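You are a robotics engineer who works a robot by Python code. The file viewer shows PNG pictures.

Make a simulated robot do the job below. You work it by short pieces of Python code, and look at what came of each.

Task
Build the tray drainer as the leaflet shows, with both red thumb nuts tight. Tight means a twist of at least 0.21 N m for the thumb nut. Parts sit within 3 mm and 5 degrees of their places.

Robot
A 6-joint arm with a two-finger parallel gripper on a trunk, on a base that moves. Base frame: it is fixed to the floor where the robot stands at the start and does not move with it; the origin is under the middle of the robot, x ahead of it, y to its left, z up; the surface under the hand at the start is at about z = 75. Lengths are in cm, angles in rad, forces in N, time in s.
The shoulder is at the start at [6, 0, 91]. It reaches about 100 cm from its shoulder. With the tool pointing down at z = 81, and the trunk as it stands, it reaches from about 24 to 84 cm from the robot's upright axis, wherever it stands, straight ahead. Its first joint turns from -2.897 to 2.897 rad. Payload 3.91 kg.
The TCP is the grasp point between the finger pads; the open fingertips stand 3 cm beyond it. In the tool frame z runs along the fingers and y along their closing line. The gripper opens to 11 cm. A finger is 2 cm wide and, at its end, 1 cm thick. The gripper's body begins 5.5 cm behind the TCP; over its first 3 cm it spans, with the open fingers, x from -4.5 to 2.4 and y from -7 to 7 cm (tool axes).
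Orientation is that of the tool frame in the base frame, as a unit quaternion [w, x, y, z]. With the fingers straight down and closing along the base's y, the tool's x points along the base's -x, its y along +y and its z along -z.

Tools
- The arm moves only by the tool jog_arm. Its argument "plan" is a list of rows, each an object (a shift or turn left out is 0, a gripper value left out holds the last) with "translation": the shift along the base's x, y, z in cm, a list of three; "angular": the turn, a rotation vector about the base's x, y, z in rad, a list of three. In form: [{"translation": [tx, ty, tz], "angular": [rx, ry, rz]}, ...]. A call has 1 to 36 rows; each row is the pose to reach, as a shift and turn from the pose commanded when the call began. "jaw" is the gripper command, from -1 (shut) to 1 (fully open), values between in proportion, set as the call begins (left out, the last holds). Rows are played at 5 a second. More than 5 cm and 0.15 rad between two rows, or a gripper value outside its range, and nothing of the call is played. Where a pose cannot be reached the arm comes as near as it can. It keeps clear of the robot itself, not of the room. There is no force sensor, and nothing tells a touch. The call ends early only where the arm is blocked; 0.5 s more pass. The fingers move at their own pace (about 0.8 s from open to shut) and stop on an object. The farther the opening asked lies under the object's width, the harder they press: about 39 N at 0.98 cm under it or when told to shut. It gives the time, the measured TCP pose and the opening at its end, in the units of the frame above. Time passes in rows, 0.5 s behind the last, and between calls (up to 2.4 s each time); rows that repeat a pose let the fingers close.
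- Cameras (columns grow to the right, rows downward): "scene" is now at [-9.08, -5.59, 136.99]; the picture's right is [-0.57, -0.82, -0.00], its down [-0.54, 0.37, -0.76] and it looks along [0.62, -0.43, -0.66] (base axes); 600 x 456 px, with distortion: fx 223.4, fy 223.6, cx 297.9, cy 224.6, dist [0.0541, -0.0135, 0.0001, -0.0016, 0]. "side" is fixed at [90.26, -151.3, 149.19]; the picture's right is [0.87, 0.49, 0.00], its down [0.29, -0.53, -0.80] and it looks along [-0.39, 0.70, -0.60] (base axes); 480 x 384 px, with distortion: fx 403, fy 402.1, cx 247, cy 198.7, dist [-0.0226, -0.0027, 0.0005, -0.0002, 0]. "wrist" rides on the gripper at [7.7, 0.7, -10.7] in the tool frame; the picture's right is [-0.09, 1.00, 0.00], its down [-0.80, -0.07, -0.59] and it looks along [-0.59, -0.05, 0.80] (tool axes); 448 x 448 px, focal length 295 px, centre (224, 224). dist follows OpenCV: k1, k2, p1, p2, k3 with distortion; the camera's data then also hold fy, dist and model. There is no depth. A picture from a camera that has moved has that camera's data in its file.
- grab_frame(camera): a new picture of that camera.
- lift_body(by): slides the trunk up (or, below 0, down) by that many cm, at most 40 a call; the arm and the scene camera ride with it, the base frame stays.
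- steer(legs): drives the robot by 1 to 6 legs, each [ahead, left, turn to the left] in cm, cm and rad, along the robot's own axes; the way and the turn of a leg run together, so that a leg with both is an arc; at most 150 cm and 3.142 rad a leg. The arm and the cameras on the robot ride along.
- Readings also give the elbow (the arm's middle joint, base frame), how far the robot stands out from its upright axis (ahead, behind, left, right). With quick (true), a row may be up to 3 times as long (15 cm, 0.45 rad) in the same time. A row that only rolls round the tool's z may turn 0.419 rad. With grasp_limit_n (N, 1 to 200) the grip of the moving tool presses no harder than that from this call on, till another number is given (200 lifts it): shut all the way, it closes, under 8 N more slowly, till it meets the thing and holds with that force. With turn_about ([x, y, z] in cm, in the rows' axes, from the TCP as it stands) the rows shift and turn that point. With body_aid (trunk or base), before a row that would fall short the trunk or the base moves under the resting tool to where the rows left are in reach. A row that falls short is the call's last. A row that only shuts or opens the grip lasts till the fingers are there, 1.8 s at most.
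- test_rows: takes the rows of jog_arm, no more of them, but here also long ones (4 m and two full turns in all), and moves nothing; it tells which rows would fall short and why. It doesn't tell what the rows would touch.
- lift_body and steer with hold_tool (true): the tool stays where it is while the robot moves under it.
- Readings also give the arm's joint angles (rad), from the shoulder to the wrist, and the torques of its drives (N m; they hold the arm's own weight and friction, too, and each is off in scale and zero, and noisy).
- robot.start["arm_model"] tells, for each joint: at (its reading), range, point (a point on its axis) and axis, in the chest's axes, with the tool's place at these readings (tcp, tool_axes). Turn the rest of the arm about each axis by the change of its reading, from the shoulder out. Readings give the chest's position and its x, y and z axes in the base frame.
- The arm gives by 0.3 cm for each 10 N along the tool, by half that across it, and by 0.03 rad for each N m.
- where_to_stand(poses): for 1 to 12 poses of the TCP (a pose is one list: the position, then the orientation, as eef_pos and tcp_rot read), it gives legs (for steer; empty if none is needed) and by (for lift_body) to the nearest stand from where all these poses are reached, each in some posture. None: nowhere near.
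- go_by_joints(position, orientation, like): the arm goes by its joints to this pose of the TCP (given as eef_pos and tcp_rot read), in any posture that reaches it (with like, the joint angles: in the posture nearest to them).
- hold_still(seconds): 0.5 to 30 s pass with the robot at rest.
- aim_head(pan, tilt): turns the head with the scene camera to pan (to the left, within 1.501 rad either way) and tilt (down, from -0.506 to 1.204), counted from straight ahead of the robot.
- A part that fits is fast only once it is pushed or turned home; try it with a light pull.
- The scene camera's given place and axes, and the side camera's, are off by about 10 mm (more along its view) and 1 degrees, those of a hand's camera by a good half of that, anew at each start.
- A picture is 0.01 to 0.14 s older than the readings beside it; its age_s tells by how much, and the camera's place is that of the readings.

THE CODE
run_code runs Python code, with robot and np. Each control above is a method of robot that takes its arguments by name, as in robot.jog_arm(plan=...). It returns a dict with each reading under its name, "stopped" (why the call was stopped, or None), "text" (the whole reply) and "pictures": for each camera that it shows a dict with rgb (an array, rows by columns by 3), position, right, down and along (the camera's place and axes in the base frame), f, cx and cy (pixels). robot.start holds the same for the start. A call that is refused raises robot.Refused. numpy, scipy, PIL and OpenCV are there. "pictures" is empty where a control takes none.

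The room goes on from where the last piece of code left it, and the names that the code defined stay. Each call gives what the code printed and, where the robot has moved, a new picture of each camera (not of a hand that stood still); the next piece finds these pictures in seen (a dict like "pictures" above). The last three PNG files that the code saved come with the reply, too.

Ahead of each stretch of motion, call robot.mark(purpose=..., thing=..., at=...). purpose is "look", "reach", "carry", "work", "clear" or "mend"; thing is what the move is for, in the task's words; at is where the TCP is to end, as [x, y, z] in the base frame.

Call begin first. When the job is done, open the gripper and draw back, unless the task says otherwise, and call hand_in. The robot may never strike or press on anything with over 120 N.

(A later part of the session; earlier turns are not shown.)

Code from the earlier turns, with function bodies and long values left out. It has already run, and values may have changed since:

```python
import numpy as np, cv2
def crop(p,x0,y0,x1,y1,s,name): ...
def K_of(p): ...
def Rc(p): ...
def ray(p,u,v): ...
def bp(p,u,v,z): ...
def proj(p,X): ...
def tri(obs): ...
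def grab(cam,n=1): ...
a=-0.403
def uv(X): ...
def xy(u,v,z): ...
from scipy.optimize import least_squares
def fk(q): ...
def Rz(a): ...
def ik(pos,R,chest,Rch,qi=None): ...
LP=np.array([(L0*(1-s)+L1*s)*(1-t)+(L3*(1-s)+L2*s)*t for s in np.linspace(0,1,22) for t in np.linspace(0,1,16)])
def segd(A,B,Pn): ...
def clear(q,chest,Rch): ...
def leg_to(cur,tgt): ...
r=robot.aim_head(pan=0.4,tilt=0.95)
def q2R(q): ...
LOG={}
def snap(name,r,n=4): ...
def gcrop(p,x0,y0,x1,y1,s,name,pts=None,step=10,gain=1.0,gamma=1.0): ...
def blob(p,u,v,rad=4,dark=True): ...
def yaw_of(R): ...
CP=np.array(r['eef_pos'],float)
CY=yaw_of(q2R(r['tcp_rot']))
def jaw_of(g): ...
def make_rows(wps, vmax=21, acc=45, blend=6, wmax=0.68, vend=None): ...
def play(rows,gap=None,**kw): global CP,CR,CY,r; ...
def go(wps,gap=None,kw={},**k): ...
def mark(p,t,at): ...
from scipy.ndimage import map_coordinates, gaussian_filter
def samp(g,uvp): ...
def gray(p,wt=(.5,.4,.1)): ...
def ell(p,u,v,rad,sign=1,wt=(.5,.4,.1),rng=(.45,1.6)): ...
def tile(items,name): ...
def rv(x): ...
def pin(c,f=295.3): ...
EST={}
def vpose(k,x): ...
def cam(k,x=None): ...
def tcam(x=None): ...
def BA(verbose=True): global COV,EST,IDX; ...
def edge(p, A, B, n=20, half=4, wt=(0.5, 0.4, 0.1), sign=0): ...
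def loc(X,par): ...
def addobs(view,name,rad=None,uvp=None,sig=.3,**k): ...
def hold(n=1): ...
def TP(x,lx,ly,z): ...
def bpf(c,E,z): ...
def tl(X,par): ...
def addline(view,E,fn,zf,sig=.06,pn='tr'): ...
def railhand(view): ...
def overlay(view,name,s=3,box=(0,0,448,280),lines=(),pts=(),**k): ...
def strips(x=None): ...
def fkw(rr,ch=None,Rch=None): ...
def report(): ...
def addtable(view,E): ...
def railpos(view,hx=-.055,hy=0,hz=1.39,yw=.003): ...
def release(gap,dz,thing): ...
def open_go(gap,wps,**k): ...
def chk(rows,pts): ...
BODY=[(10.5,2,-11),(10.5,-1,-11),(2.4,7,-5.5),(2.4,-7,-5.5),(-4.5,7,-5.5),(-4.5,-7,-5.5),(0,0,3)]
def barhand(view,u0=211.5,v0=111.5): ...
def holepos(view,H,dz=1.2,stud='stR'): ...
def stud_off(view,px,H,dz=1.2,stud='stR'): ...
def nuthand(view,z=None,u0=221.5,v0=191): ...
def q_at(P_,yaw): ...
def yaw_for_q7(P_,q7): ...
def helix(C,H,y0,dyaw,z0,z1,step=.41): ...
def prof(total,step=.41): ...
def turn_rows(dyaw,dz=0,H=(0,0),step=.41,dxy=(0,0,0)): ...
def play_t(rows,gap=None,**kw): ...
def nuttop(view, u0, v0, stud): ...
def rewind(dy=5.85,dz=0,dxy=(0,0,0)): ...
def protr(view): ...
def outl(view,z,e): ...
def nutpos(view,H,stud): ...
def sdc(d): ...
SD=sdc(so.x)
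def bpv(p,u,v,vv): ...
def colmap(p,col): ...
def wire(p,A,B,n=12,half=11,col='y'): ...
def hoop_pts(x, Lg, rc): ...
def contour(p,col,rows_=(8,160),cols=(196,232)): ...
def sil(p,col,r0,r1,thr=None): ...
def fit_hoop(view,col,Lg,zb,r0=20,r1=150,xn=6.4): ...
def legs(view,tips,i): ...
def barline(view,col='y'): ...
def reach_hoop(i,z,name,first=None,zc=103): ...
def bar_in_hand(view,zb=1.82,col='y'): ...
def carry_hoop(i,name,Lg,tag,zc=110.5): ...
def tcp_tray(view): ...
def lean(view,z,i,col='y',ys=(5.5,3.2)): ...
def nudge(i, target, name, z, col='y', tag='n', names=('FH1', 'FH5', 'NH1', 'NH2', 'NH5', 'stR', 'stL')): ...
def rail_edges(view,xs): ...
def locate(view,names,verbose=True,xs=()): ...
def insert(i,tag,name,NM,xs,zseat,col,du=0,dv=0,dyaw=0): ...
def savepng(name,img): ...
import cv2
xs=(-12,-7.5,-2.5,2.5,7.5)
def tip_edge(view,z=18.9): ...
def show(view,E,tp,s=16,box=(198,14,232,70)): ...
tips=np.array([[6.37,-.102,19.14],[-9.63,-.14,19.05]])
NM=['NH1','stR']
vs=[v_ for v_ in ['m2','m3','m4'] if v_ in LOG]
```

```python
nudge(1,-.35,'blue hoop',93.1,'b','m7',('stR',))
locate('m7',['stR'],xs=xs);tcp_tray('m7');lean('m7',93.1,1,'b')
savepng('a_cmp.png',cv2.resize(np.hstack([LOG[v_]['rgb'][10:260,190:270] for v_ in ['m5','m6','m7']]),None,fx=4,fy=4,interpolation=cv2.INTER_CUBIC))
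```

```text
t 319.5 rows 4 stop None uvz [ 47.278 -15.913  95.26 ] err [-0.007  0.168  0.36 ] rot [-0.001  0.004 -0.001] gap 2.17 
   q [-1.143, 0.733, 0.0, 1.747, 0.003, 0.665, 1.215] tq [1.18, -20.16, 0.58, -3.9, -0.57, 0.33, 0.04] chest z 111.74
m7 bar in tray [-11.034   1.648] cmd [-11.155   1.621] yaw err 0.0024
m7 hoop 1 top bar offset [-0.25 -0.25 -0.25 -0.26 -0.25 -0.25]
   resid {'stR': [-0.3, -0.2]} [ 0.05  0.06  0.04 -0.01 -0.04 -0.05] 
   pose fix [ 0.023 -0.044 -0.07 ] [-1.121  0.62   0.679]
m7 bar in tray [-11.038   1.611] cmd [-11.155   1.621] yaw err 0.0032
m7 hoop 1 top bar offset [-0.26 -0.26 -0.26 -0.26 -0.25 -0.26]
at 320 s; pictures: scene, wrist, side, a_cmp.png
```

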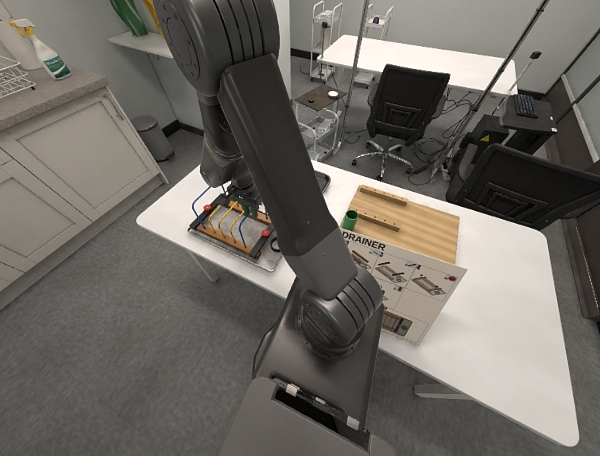

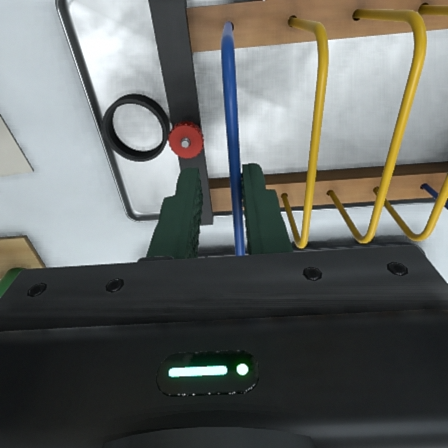

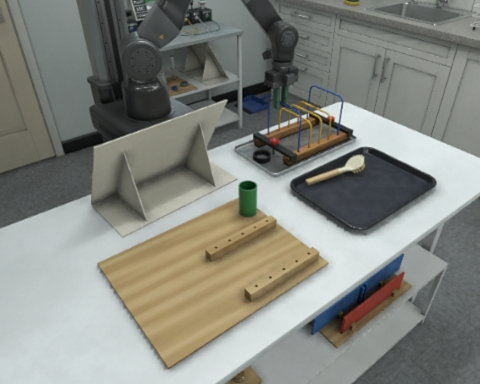

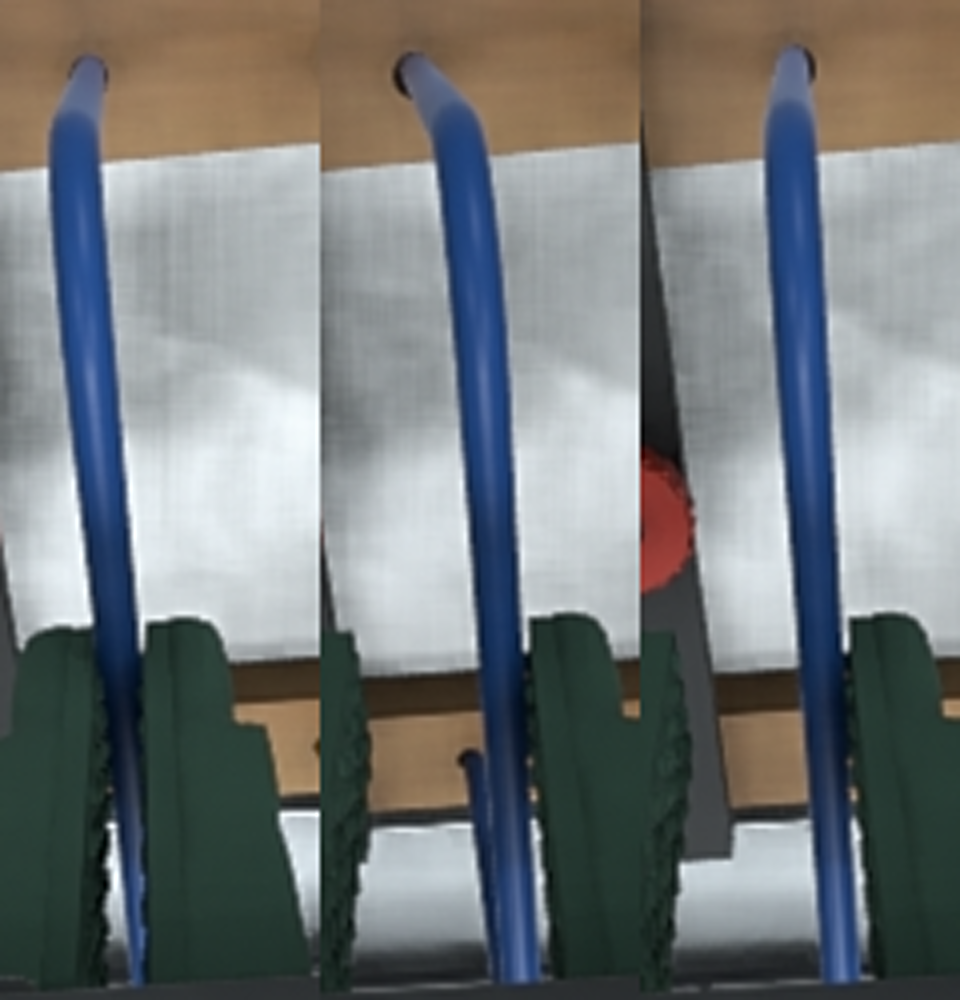

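```python
RV=['m1','m2','m4','m7','j1','j2','j4','u1','u2','u3','v6','v11','v14']
rc0=TP(EST,-20.5,0,76.4)
ims=[]
for v_ in RV:
    c=cam(v_);p=proj(c,rc0)[0];dep=(rc0-c['position'])@c['along'];R_=4.6*295/dep
    print(v_,p.round(1),round(R_,1),'v:'+v_ in EST,uv(c['position']))
    M=np.array([[R_/140,0,p[0]-R_],[0,R_/140,p[1]-R_]]);im=cv2.warpAffine(LOG[v_]['rgb'],M,(280,280),flags=cv2.INTER_CUBIC|cv2.WARP_INVERSE_MAP)
    im=(255*(im/255.)**.6).astype(np.uint8);cv2.putText(im,v_,(3,16),0,.6,(255,0,0),1);ims.append(im)
while len(ims)%5: ims.append(np.zeros_like(ims[0]))
savepng('a_ring.png',np.vstack([np.hstack(ims[i:i+5]) for i in range(0,len(ims),5)]))
```

```text
m1 [127.6  92. ] 41.1 True [ 41.923 -14.131 111.671]
m2 [128.3 120. ] 41.2 True [ 39.426 -14.045 109.739]
m4 [120.4 129.6] 44.6 True [ 39.459 -14.014 106.653]
m7 [132.5 128.1] 44.5 True [ 39.444 -15.178 106.761]
j1 [ 64.7 107.7] 46.5 True [ 41.961  -9.146 106.702]
j2 [ 66.4 139.9] 46.6 True [ 39.398  -9.059 104.668]
j4 [ 50.9 151.8] 50.7 True [ 39.455  -8.975 101.794]
u1 [121.1  90.5] 71.6 True [ 45.004 -18.528  96.714]
u2 [117.1  91.5] 76.4 True [ 45.267 -18.676  95.378]
u3 [102.6 102.9] 86.1 True [ 45.223 -18.67   92.891]
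v6 [173.   57.1] 83.2 False [ 45.449 -26.333  95.001]
v11 [171.3  61.8] 83.9 True [ 45.224 -26.309  94.673]
v14 [171.3  62.5] 84.4 True [ 45.171 -26.392  94.533]
at 320 s; pictures: a_ring.png
```

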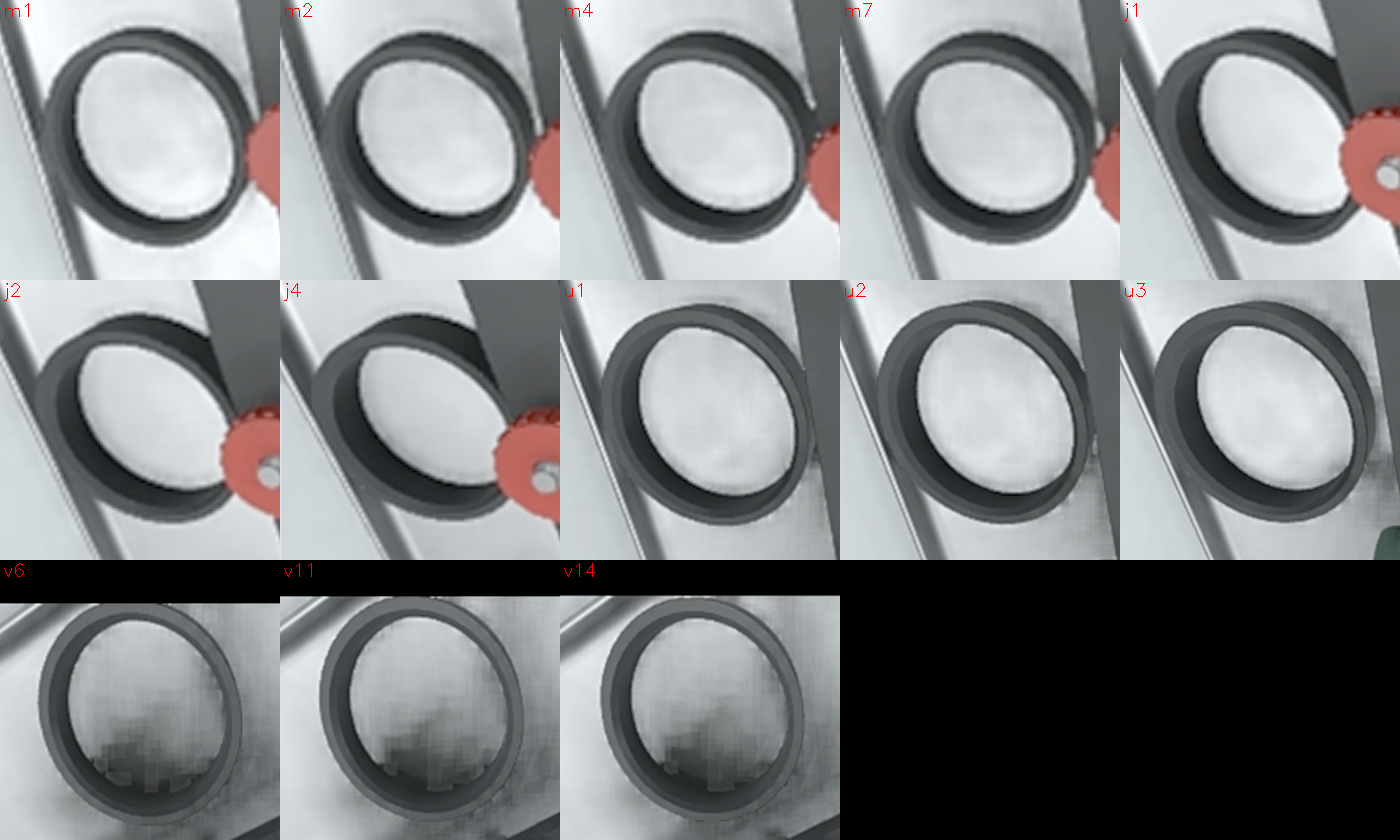

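```python
def radial(view,c0,r0,r1,sign,n=48,ch=1):
    g=gaussian_filter(LOG[view]['rgb'][...,ch].astype(float),.5);out=[]
    for th in np.linspace(0,2*np.pi,n,endpoint=False):
        dv=np.array([np.cos(th),np.sin(th)]);s_=np.arange(r0,r1,.1);Q=c0+s_[:,None]*dv
        if Q.min()<1: continue
        pr=samp(g,Q);gr=np.gradient(gaussian_filter(pr,4))*sign;k=gr.argmax()
        if gr[k]>3.0 and 5<k<len(s_)-5 and samp(LOG[view]['rgb'][...,0].astype(float)-LOG[view]['rgb'][...,1],Q[max(0,k-25):k+25]).max()<25: out.append(Q[k])
    return np.array(out).reshape(-1,2)
RO={}
for v_ in ['m1','m2','m4','m7','j1','j2','j4','u1','u2','u3','v11','v14']:
    c=cam(v_);p=proj(c,rc0)[0];dep=(rc0-c['position'])@c['along'];k_=295/dep
    RO[v_]=(radial(v_,p,1.2*k_,3.4*k_,-1),radial(v_,p,2.6*k_,4.0*k_,1))
def rres(x,v_):
    c=cam(v_);Ei,Eo=RO[v_];C=TP(EST,x[0],x[1],0)[:2]
    ri=np.maximum(np.linalg.norm(bpf(c,Ei,x[4])[:,:2]-C,axis=1),np.linalg.norm(bpf(c,Ei,x[5])[:,:2]-C,axis=1))-x[2]
    ro=np.min([np.linalg.norm(bpf(c,Eo,z)[:,:2]-C,axis=1) for z in np.linspace(x[4],x[5],9)],0)-x[3]
    return np.r_[ri,ro]
s=least_squares(lambda x:np.concatenate([rres(x,v_) for v_ in RO])/.04,[-20.5,0,2.6,3,77.3,75.45],loss='cauchy')
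print(s.x.round(3),len(s.fun),np.median(np.abs(s.fun))*.04);RING=s.x.copy()
for v_ in RO:
    s2=least_squares(lambda y:rres(np.r_[y,RING[2:]],v_)/.04,RING[:2],loss='cauchy');print(v_,len(s2.fun),s2.x.round(3),(np.median(np.abs(s2.fun))*.04).round(3))
print('ring uv',uv(TP(EST,RING[0],RING[1],RING[4])))
```

```text
[-19.993  -0.035   2.726   3.193  77.434  75.616] 945 0.026733836929651922
m1 92 [-20.025  -0.026] 0.018
m2 92 [-19.981  -0.074] 0.02
m4 90 [-19.972  -0.021] 0.016
m7 93 [-20.016  -0.048] 0.018
j1 77 [-19.954  -0.019] 0.02
j2 78 [-19.982  -0.064] 0.022
j4 76 [-19.97   -0.041] 0.025
u1 87 [-19.982  -0.051] 0.015
u2 86 [-20.023   0.011] 0.014
u3 86 [-20.019   0.005] 0.014
v11 44 [-19.997  -0.065] 0.013
v14 44 [-19.951  -0.051] 0.015
ring uv [ 48.94  -24.92   77.434]
at 320 s; pictures: none, as the robot has not moved
```

```python
cc=xy(69.85,-47.69,80.6);ims=[];CV=[]
for v_ in LOG:
    if 'tcp' not in LOG[v_]: continue
    try: c=cam(v_)
    except Exception as e: continue
    dep=(cc-c['position'])@c['along']
    if dep<5: continue
    ps=proj(c,[cc+[0,0,4.8],cc-[0,0,4.8]]);ok=[(0<p[0]<448 and 0<p[1]<260) for p in ps]
    if any(ok):
        p=ps.mean(0);R_=8*295/dep;print(v_,ps.round(0).ravel(),round(dep,1),'v:'+v_ in EST);CV.append(v_)
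        M=np.array([[R_/110,0,p[0]-R_],[0,R_/110,p[1]-R_]]);im=cv2.warpAffine(LOG[v_]['rgb'],M,(220,220),flags=cv2.INTER_CUBIC|cv2.WARP_INVERSE_MAP)
        cv2.putText(im,v_,(3,16),0,.6,(255,0,0),1);ims.append(im)
while len(ims)%6: ims.append(np.zeros_like(ims[0]))
savepng('a_cup.png',np.vstack([np.hstack(ims[i:i+6]) for i in range(0,len(ims),6)]))
sd=grab('side',8);sc=grab('scene',8)
savepng('a_cup2.png',np.hstack([cv2.resize(sd['rgb'][172:226,226:270],None,fx=14,fy=14,interpolation=cv2.INTER_CUBIC),cv2.resize(sc['rgb'][200:236,335:367],None,fx=21,fy=21,interpolation=cv2.INTER_CUBIC)]))
print(SD.keys() if isinstance(SD,dict) else SD)
```

```text
stand [418. 113. 393.  99.] 56.6 True
m1 [-11. 290.  28. 243.] 43.1 True
dict_keys(['position', 'right', 'down', 'along', 'f', 'cx', 'cy', 'fy', 'dist', 'model', 'age_s', 'rgb'])
at 320 s; pictures: a_cup.png, a_cup2.png
```

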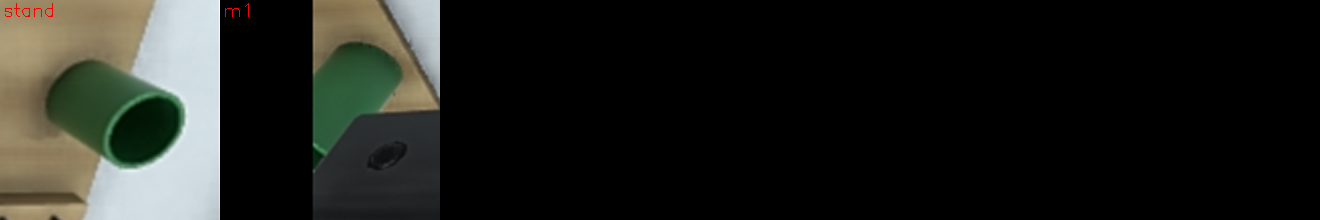

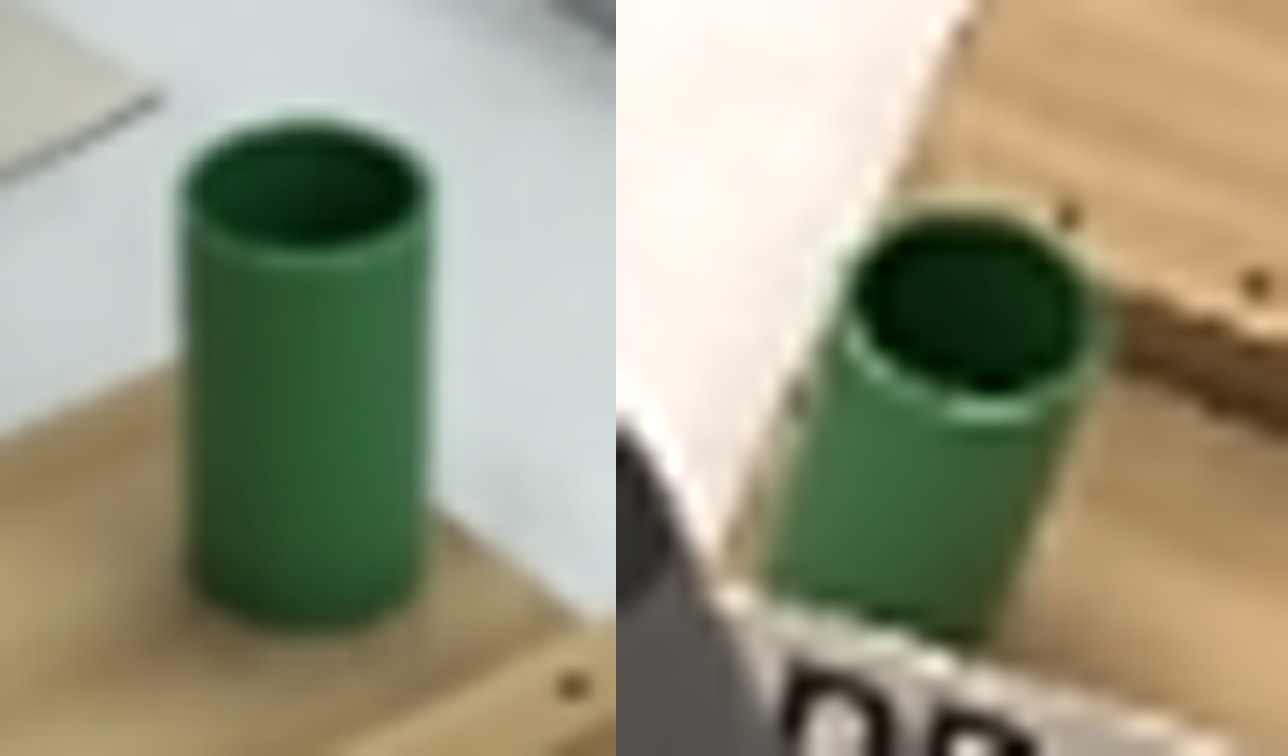

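```python
def cup_sil(p,seed,thr=.13,ymax=None):
    I=gaussian_filter(p['rgb'].astype(float),(.5,.5,0));cm=(I[...,1]-I[...,0])/(I.sum(2)/3+15)
    m=(cm>thr).astype(np.uint8)
    if ymax is not None: m[ymax:]=0
    n,lab=cv2.connectedComponents(m);m=(lab==lab[int(seed[1]),int(seed[0])]).astype(np.uint8)
    cnt=max(cv2.findContours(m,cv2.RETR_EXTERNAL,cv2.CHAIN_APPROX_NONE)[0],key=len)[:,0].astype(float);cs_=gaussian_filter(cnt,(2,0),mode='wrap');T=np.roll(cs_,-1,0)-np.roll(cs_,1,0);N=np.c_[-T[:,1],T[:,0]];N/=np.linalg.norm(N,axis=1)[:,None]
    g=I[...,0];rs=np.arange(-3,3.01,.1);E=[]
    for c_,n_ in zip(cs_,N):
        if c_.min()<4 or c_[0]>I.shape[1]-5: continue
        pr=samp(g,c_+rs[:,None]*n_);gr=np.gradient(gaussian_filter(pr,4));k=np.abs(gr).argmax()
        if abs(gr[k])>1.5 and max(pr[0],pr[-1])>85: E.append(c_+rs[k]*n_)
    return np.array(E)
def cyl_res(A,B,C,R_):
    D=B-A;t=np.clip(((C-A)*D).sum(1)/(D*D).sum(1),0,1);return np.linalg.norm(A+t[:,None]*D-C,axis=1)-R_
Es=cup_sil(LOG['stand'],(405,105));Em=cup_sil(LOG['m1'],(20,255));sd=grab('side',8);Ed=cup_sil(sd,(248,200))
def bpn(c,E,z): return np.array([np.ravel(bp(c,e[0],e[1],z)) for e in E])
def cres(x,w=(1,1,1)):
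    C=xy(x[0],x[1],0)[:2];o=[]
    for c,E,w_ in [(cam('stand'),Es,w[0]),(cam('m1'),Em,w[1])]:
        o.append(w_*cyl_res(bpf(c,E,75.85)[:,:2],bpf(c,E,x[3])[:,:2],C,x[2]))
    o.append(w[2]*cyl_res(bpn(SD,Ed,75.85)[:,:2],bpn(SD,Ed,x[3])[:,:2],C,x[2]))
    return np.concatenate(o)/.08
for w in [(1,1,.4),(1,0,0),(0,0,1),(1,1,0)]:
    s=least_squares(cres,[69.85,-47.69,2.6,85.4],loss='cauchy',args=(w,));print(w,s.x.round(3),len(Es),len(Em),len(Ed),np.median(np.abs(s.fun[s.fun!=0]))*.08)
```

```text
(1, 1, 0.4) [ 69.988 -47.631   2.496  85.405] 123 61 91 0.0443726443085799
(1, 0, 0) [ 70.071 -47.437   2.554  85.084] 123 61 91 0.028337610992678286
(0, 0, 1) [ 69.751 -47.485   2.51   85.083] 123 61 91 0.017463483483913134
(1, 1, 0) [ 69.986 -47.639   2.496  85.457] 123 61 91 0.05316516102028768
at 320 s; pictures: none, as the robot has not moved
```

```python
yc=a+.003;gc=xy(69.95,-47.55,85.0)
rows=make_rows([(CP+xy(0,.5,1.0),CY,7),(CP+xy(0,.5,5.6),CY),(xy(66,-32,100),yc),(np.r_[gc[:2],98],yc),(np.r_[gc[:2],89.5],yc,14)],blend=[.5,2.8,10,6])
print(len(rows),chk(rows,BODY),chk([np.r_[gc,yc]],BODY));print(np.array([np.r_[uv(w[:3]),w[3]-a] for w in rows]).round(2))
print(uv(LP.min(0)),np.array([uv(p) for p in LP]).min(0),np.array([uv(p) for p in LP]).max(0))
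print(robot.test_rows(plan=[dict(translation=[float(x) for x in w[:3]-CP],angular=[0.,0.,float(w[3]-CY)]) for w in np.vstack([rows,np.r_[gc,yc]])])['text'])
```

```text
17 8.6 10.0
[[ 47.29 -15.73  95.63   0.  ]
 [ 47.29 -15.58  97.91   0.  ]
 [ 47.79 -16.03  99.89   0.  ]
 [ 49.69 -17.69 100.44   0.  ]
 [ 52.63 -20.27 100.36   0.  ]
 [ 55.64 -22.91 100.28   0.  ]
 [ 58.66 -25.56 100.2    0.  ]
 [ 61.52 -28.36 100.07   0.  ]
 [ 64.05 -31.47  99.87   0.  ]
 [ 66.12 -34.88  99.56   0.  ]
 [ 67.63 -38.57  99.15   0.  ]
 [ 68.64 -42.41  98.64   0.  ]
 [ 69.46 -45.63  97.17   0.  ]
 [ 69.87 -47.24  94.51   0.  ]
 [ 69.95 -47.55  91.8    0.  ]
 [ 69.95 -47.55  90.07   0.  ]
 [ 69.95 -47.55  89.5    0.  ]]
[ 40.71  -86.481  75.   ] [ 36. -82.  75.] [ 53.8 -39.  101.2]
every row is in reach
at 320 s; pictures: scene, wrist, side
```

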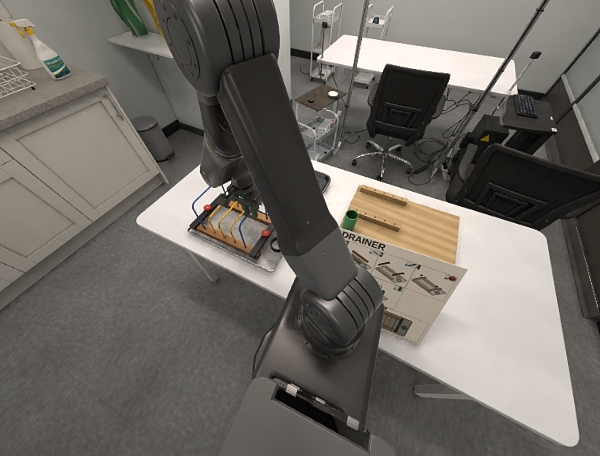

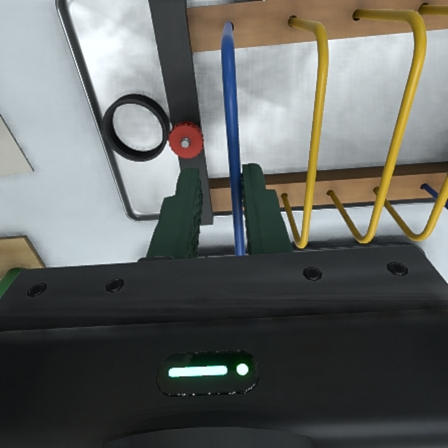

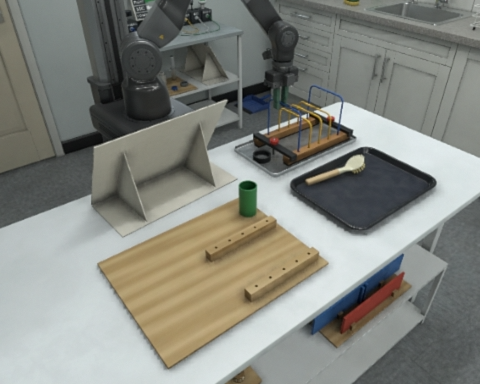

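```python
mark('reach','green cup',gc)
play(rows,gap=7.5);snap('c1',r)
savepng('a_wrist.png',cv2.resize(LOG['c1']['rgb'][:280],None,fx=3,fy=3,interpolation=cv2.INTER_CUBIC))
sd=grab('side',8);savepng('a_side.png',cv2.resize(sd['rgb'][75:180,225:370],None,fx=8,fy=8,interpolation=cv2.INTER_CUBIC))
```

```text
t 323.9 rows 17 stop None uvz [ 69.931 -47.348  89.67 ] err [-0.019  0.202  0.17 ] rot [0.004 0.001 0.001] gap 7.51 
   q [-0.232, 0.86, 0.0, 1.74, 0.003, 0.543, 0.302] tq [0.72, -20.96, 0.59, -2.83, -0.57, 0.33, 0.11] chest z 111.68
at 324 s; pictures: scene, wrist, side, a_wrist.png, a_side.png
```

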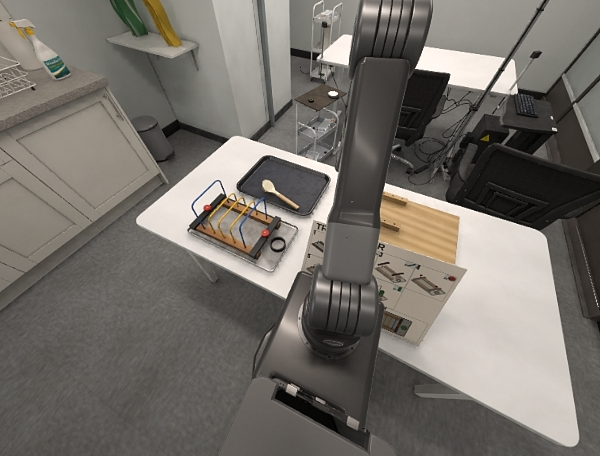

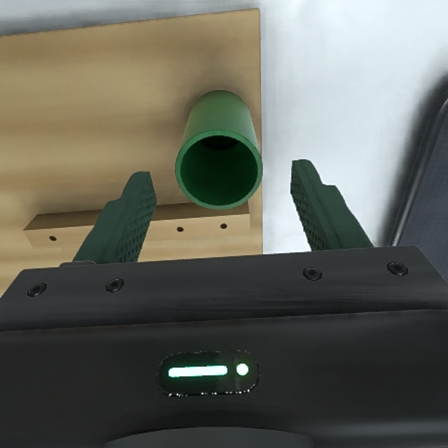

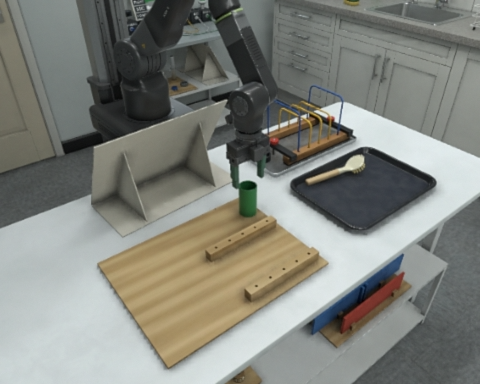

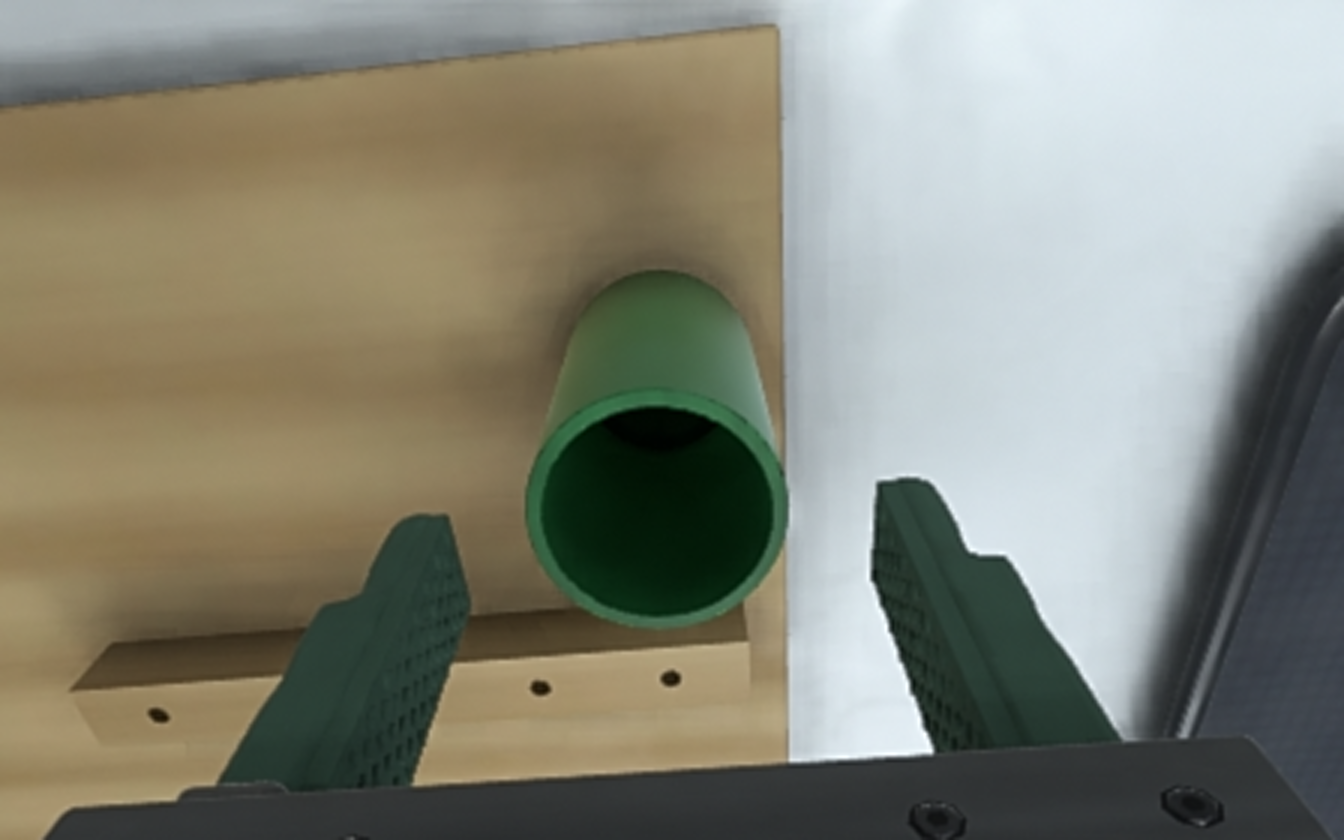

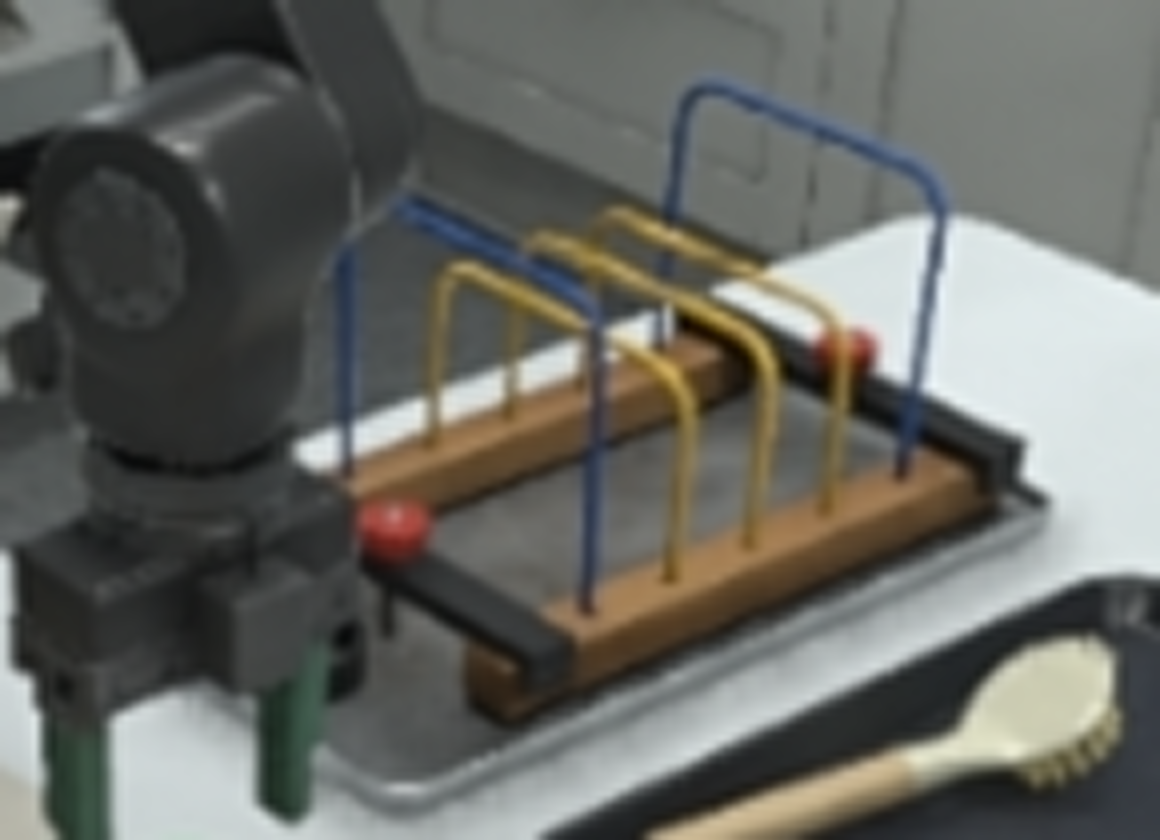

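```python
def cup_in_tool(view,seed,zb0,R0_=2.5,H0=9.3,fixR=None,show_=True,ymax=240):
    p=LOG[view];E=cup_sil(p,seed,thr=.2,ymax=ymax);tc=tcam()
    def f(x):
        o=cyl_res(bpf(tc,E,x[3])[:,:2],bpf(tc,E,x[4])[:,:2],x[:2],x[2])/.03
        return np.r_[o,(x[4]-zb0)/.05*3]
    s=least_squares(f,[0,0,R0_,zb0-H0,zb0],loss='cauchy');print(view,'cup in tool x,y,R,ztop,zbot',s.x.round(3),len(E),(np.median(np.abs(s.fun))*.03).round(3))
    im=cv2.resize(p['rgb'][40:260,130:310],None,fx=5,fy=5,interpolation=cv2.INTER_CUBIC).copy();g=lambda q:(int((q[0]-130+.5)*5),int((q[1]-40+.5)*5))
    for e in E: cv2.circle(im,g(e),1,(255,0,0),-1)
    th=np.linspace(0,2*np.pi,80)
    for z in s.x[3:5]: cv2.polylines(im,[np.array([g(q) for q in proj(tc,np.c_[s.x[0]+s.x[2]*np.cos(th),s.x[1]+s.x[2]*np.sin(th),np.full(80,z)])],np.int32)],True,(255,255,0),1)
    savepng('a_cupfit.png',im);return s.x
x=cup_in_tool('c1',(218,115),89.65-75.85)
p=LOG['c1'];print('cup uv',uv(p['tcp']+p['R']@np.r_[x[:2],x[3]]),uv(p['tcp']+p['R']@np.r_[x[:2],x[4]]))
```

```text
c1 cup in tool x,y,R,ztop,zbot [-0.229 -0.181  2.643  4.555 13.799] 152 0.012
cup uv [ 70.148 -47.511  85.113] [ 70.123 -47.479  75.869]
at 324 s; pictures: a_cupfit.png
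```

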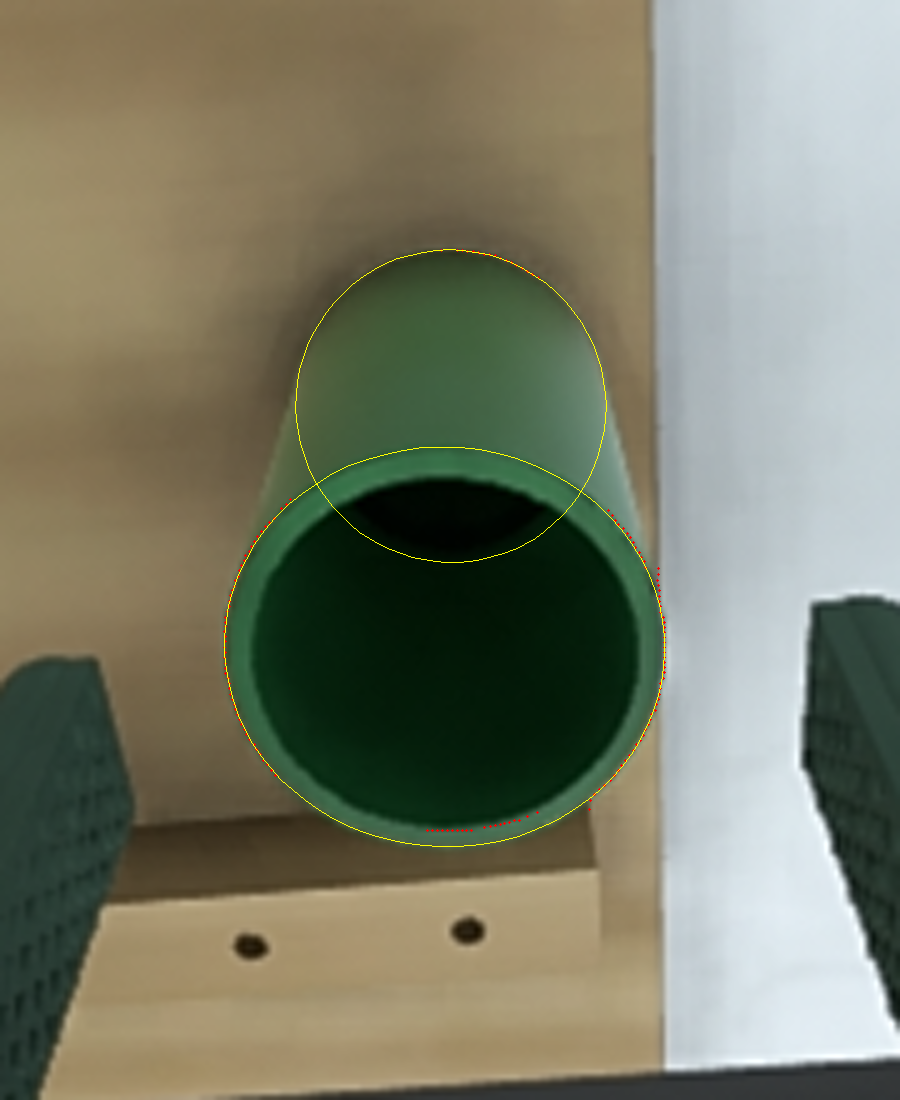

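```python
g2=xy(70.12,-47.69,85.45);mark('reach','green cup',g2)
go([(g2,CY)],vmax=8);snap('c2',r)
x2=cup_in_tool('c2',(218,125),85.6-75.85)
```

```text
t 325.0 rows 4 stop None uvz [ 70.076 -47.688  85.46 ] err [-0.044  0.002  0.01 ] rot [0.004 0.001 0.001] gap 7.51 
   q [-0.225, 0.958, 0.0, 1.726, 0.005, 0.459, 0.295] tq [1.3, -22.88, 0.46, -2.1, -0.49, 0.35, 0.03] chest z 111.68
c2 cup in tool x,y,R,ztop,zbot [  7.897   0.756   0.    -11.545   9.75 ] 136 0.0
at 325 s; pictures: scene, wrist, side, a_cupfit.png
```

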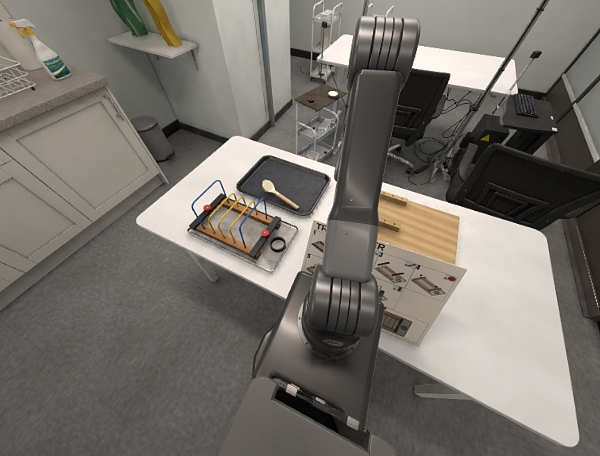

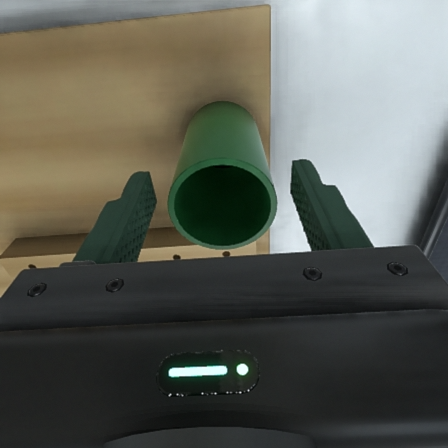

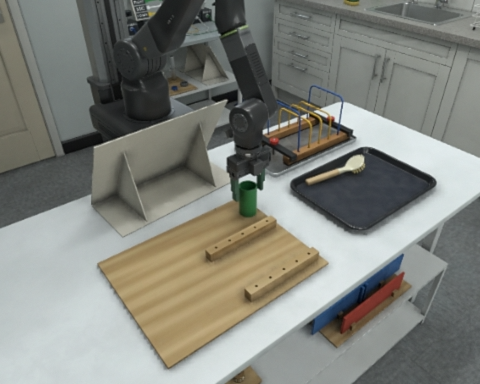

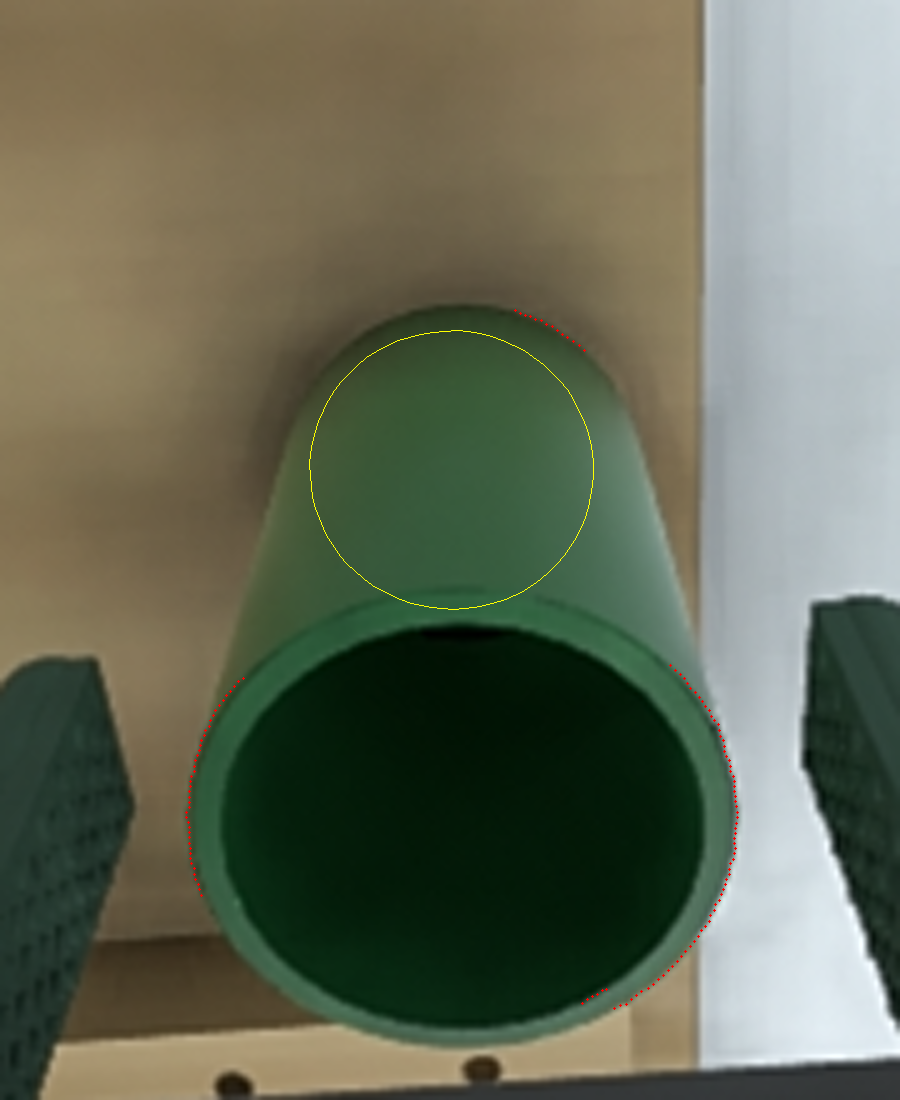

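```python
def rim(view,z,c0=(0,0),R_=2.37,half=.3):
    tc=tcam();g=gaussian_filter(LOG[view]['rgb'][...,1].astype(float),.5);E=[]
    for th in np.linspace(0,2*np.pi,72,endpoint=False):
        rr=np.linspace(R_-half,R_+half*.6,61);Q=proj(tc,np.c_[c0[0]+rr*np.cos(th),c0[1]+rr*np.sin(th),np.full(61,z)])
        gr=np.gradient(gaussian_filter(samp(g,Q),3));k=gr.argmax()
        if 3<k<57: E.append(Q[k])
    return np.array(E)
def rimfit(view,z,c0,Ri=None):
    tc=tcam()
    for it in range(3):
        E=rim(view,z,c0,2.37 if Ri is None else Ri)
        if Ri is None:
            s=least_squares(lambda x:(np.linalg.norm(bpf(tc,E,z)[:,:2]-x[:2],axis=1)-x[2])/.02,[*c0,2.37],loss='cauchy')
        else:
            s=least_squares(lambda x:(np.linalg.norm(bpf(tc,E,x[2])[:,:2]-x[:2],axis=1)-Ri)/.02,[*c0,z],loss='cauchy');z=s.x[2]
        c0=s.x[:2]
    print(view,s.x.round(3),len(E),(s.fun.std()*.02).round(3));return s.x
for z in [4.3,4.55,4.8]: rimfit('c1',z,(-.22,-.18))
for z in [.25,.5,.75]: rimfit('c2',z,(0,0))
```

```text
c1 [-0.129 -0.16   2.289] 72 0.01
c1 [-0.254 -0.175  2.326] 72 0.011
c1 [-0.382 -0.189  2.361] 72 0.011
c2 [0.007 0.063 2.314] 72 0.009
c2 [-0.161  0.049  2.364] 72 0.009
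c2 [-0.327  0.035  2.413] 72 0.009
at 325 s; pictures: none, as the robot has not moved
```

```python
mark('carry','green cup',TP(EST,RING[0],RING[1],85.3))
play(hold(1),gap=0,grasp_limit_n=22);snap('c3',r)
for z in [0,.25,.5]: rimfit('c3',z,(0,0))
savepng('a_wrist.png',cv2.resize(LOG['c3']['rgb'][80:270,130:320],None,fx=5,fy=5,interpolation=cv2.INTER_CUBIC))
```

```text
t 326.8 rows 1 stop None uvz [ 70.113 -47.672  85.51 ] err [-0.007  0.018  0.06 ] rot [ 0.002 -0.002 -0.003] gap 5.01 
   q [-0.225, 0.958, 0.0, 1.726, 0.005, 0.457, 0.293] tq [0.81, -20.91, 0.54, -2.08, -0.51, 0.58, 0.1] chest z 111.68
c3 [0.194 0.006 2.253] 72 0.067
c3 [ 0.028 -0.009  2.301] 72 0.009
c3 [-0.139 -0.025  2.35 ] 72 0.01
at 327 s; pictures: scene, wrist, side, a_wrist.png
```

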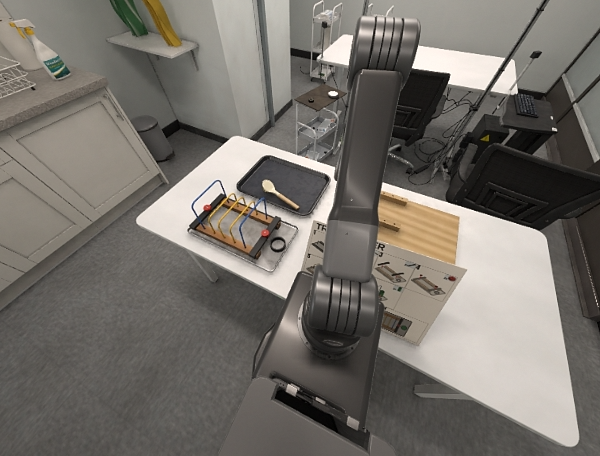

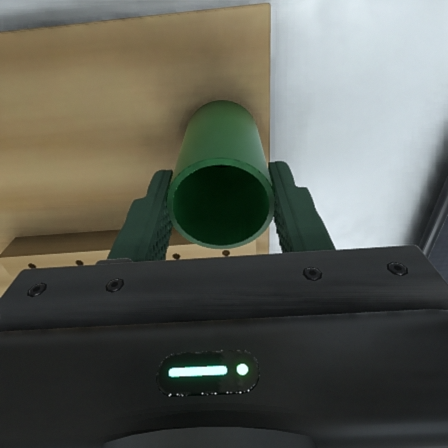

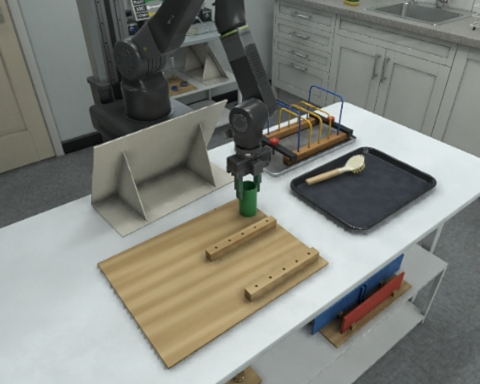

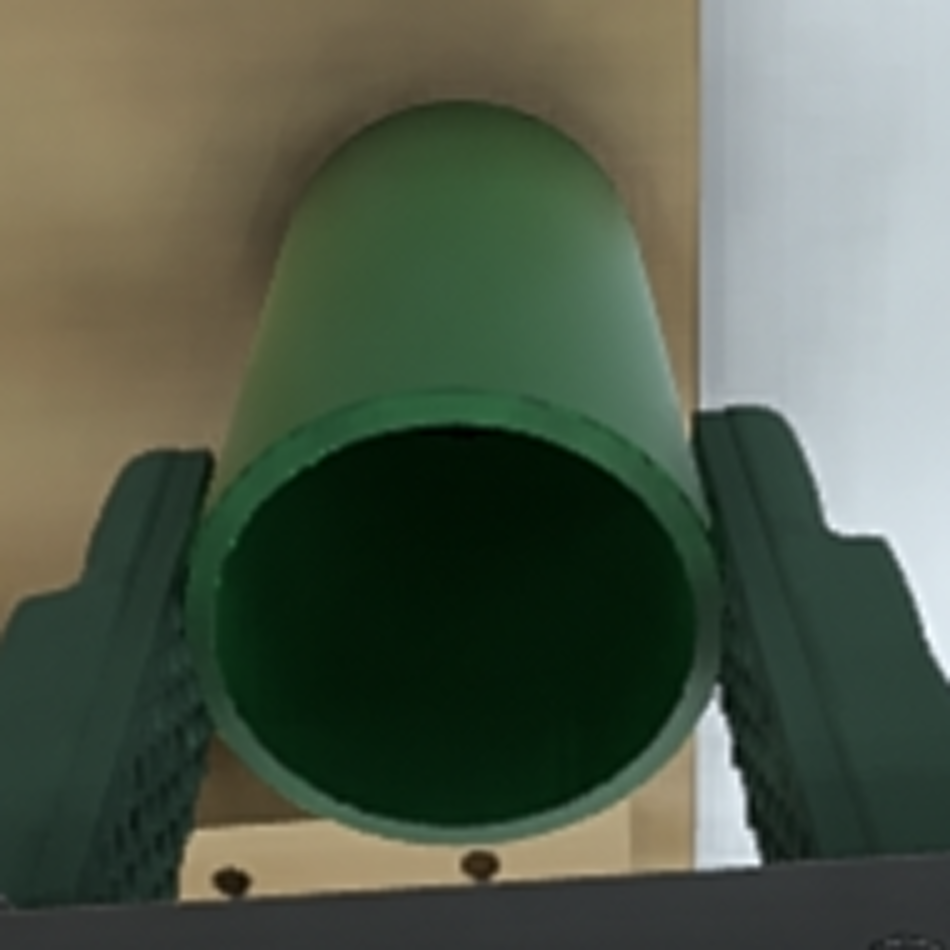

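```python
ringc=TP(EST,RING[0],RING[1],0)
hv=np.r_[ringc[:2],88.3]+xy(.1,-.12,0)
rows=make_rows([(CP+[0,0,2],CY,10),(CP+xy(.5,0,8),CY),(xy(69,-31,95),CY),(np.r_[(hv+xy(1.5,-.3,0))[:2],94.5],CY),(hv,CY,12)],blend=[.5,4,11,4.5])
CUP=[(0,-2.6,9.5),(2.6,0,9.5),(2.6,-2.6,0)]
print(len(rows),chk(rows,BODY+CUP));print(np.array([np.r_[uv(w[:3]),w[3]-a] for w in rows]).round(2))
t=robot.test_rows(plan=[dict(translation=[float(x) for x in w[:3]-CP],angular=[0.,0.,float(w[3]-CY)]) for w in np.vstack([rows,np.r_[hv[:2],84.5,CY]])]);print(t['text'])
```

```text
15 5.9
[[ 70.12 -47.69  86.32   0.  ]
 [ 70.22 -47.69  88.66   0.  ]
 [ 70.45 -47.49  91.68   0.  ]
 [ 70.4  -45.6   93.42   0.  ]
 [ 70.05 -41.77  94.     0.  ]
 [ 69.55 -37.69  94.37   0.  ]
 [ 68.03 -33.89  94.66   0.  ]
 [ 65.25 -30.87  94.8    0.  ]
 [ 61.67 -28.85  94.79   0.  ]
 [ 57.75 -27.55  94.7    0.  ]
 [ 53.84 -26.35  94.52   0.  ]
 [ 50.93 -25.5   93.04   0.  ]
 [ 49.63 -25.16  90.66   0.  ]
 [ 49.18 -25.07  88.89   0.  ]
 [ 49.04 -25.04  88.3    0.  ]]
every row is in reach
at 327 s; pictures: scene, wrist, side
```

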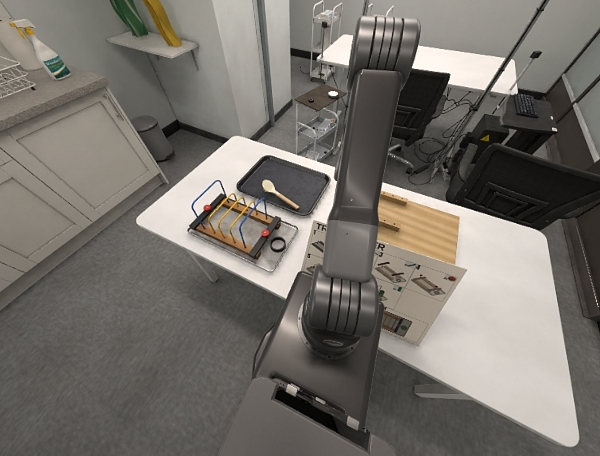

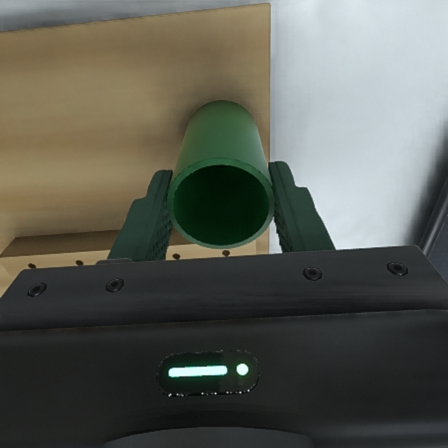

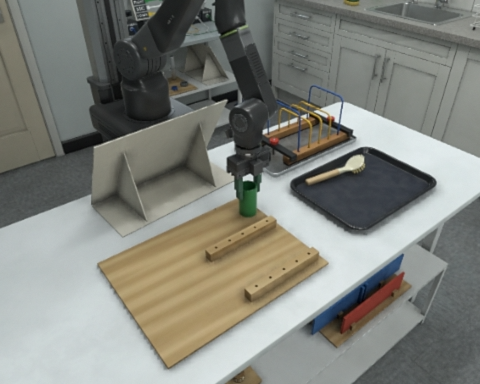

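```python
rows=make_rows([(CP+[0,0,2],CY,10),(CP+xy(.5,0,7.5),CY),(xy(69.5,-26.5,93.5),CY),(np.r_[(hv+xy(1.0,-.1,0))[:2],93.5],CY),(hv,CY,10)],blend=[.5,4,12,4])
print(len(rows),chk(rows,BODY+CUP));assert chk(rows,BODY+CUP)>6
play(rows);snap('c4',r)
for z in [0,.25]: rimfit('c4',z,(0.1,0))
savepng('a_wrist.png',cv2.resize(LOG['c4']['rgb'][50:270,120:380],None,fx=5,fy=5,interpolation=cv2.INTER_CUBIC))
sd=grab('side',8);savepng('a_side.png',cv2.resize(sd['rgb'][75:180,225:370],None,fx=8,fy=8,interpolation=cv2.INTER_CUBIC))
```

```text
16 6.8
t 330.5 rows 16 stop None uvz [ 48.896 -24.986  88.33 ] err [-0.144  0.054  0.03 ] rot [ 0.002 -0.    -0.003] gap 5.01 
   q [-1.018, 0.833, 0.0, 1.95, 0.007, 0.356, 1.084] tq [0.38, -19.04, 0.5, -1.3, -0.37, 0.32, 0.1] chest z 111.65
c4 [ 0.051 -0.046  2.378] 72 0.075
c4 [ 0.019 -0.01   2.303] 72 0.055
at 330 s; pictures: scene, wrist, side, a_wrist.png, a_side.png
```

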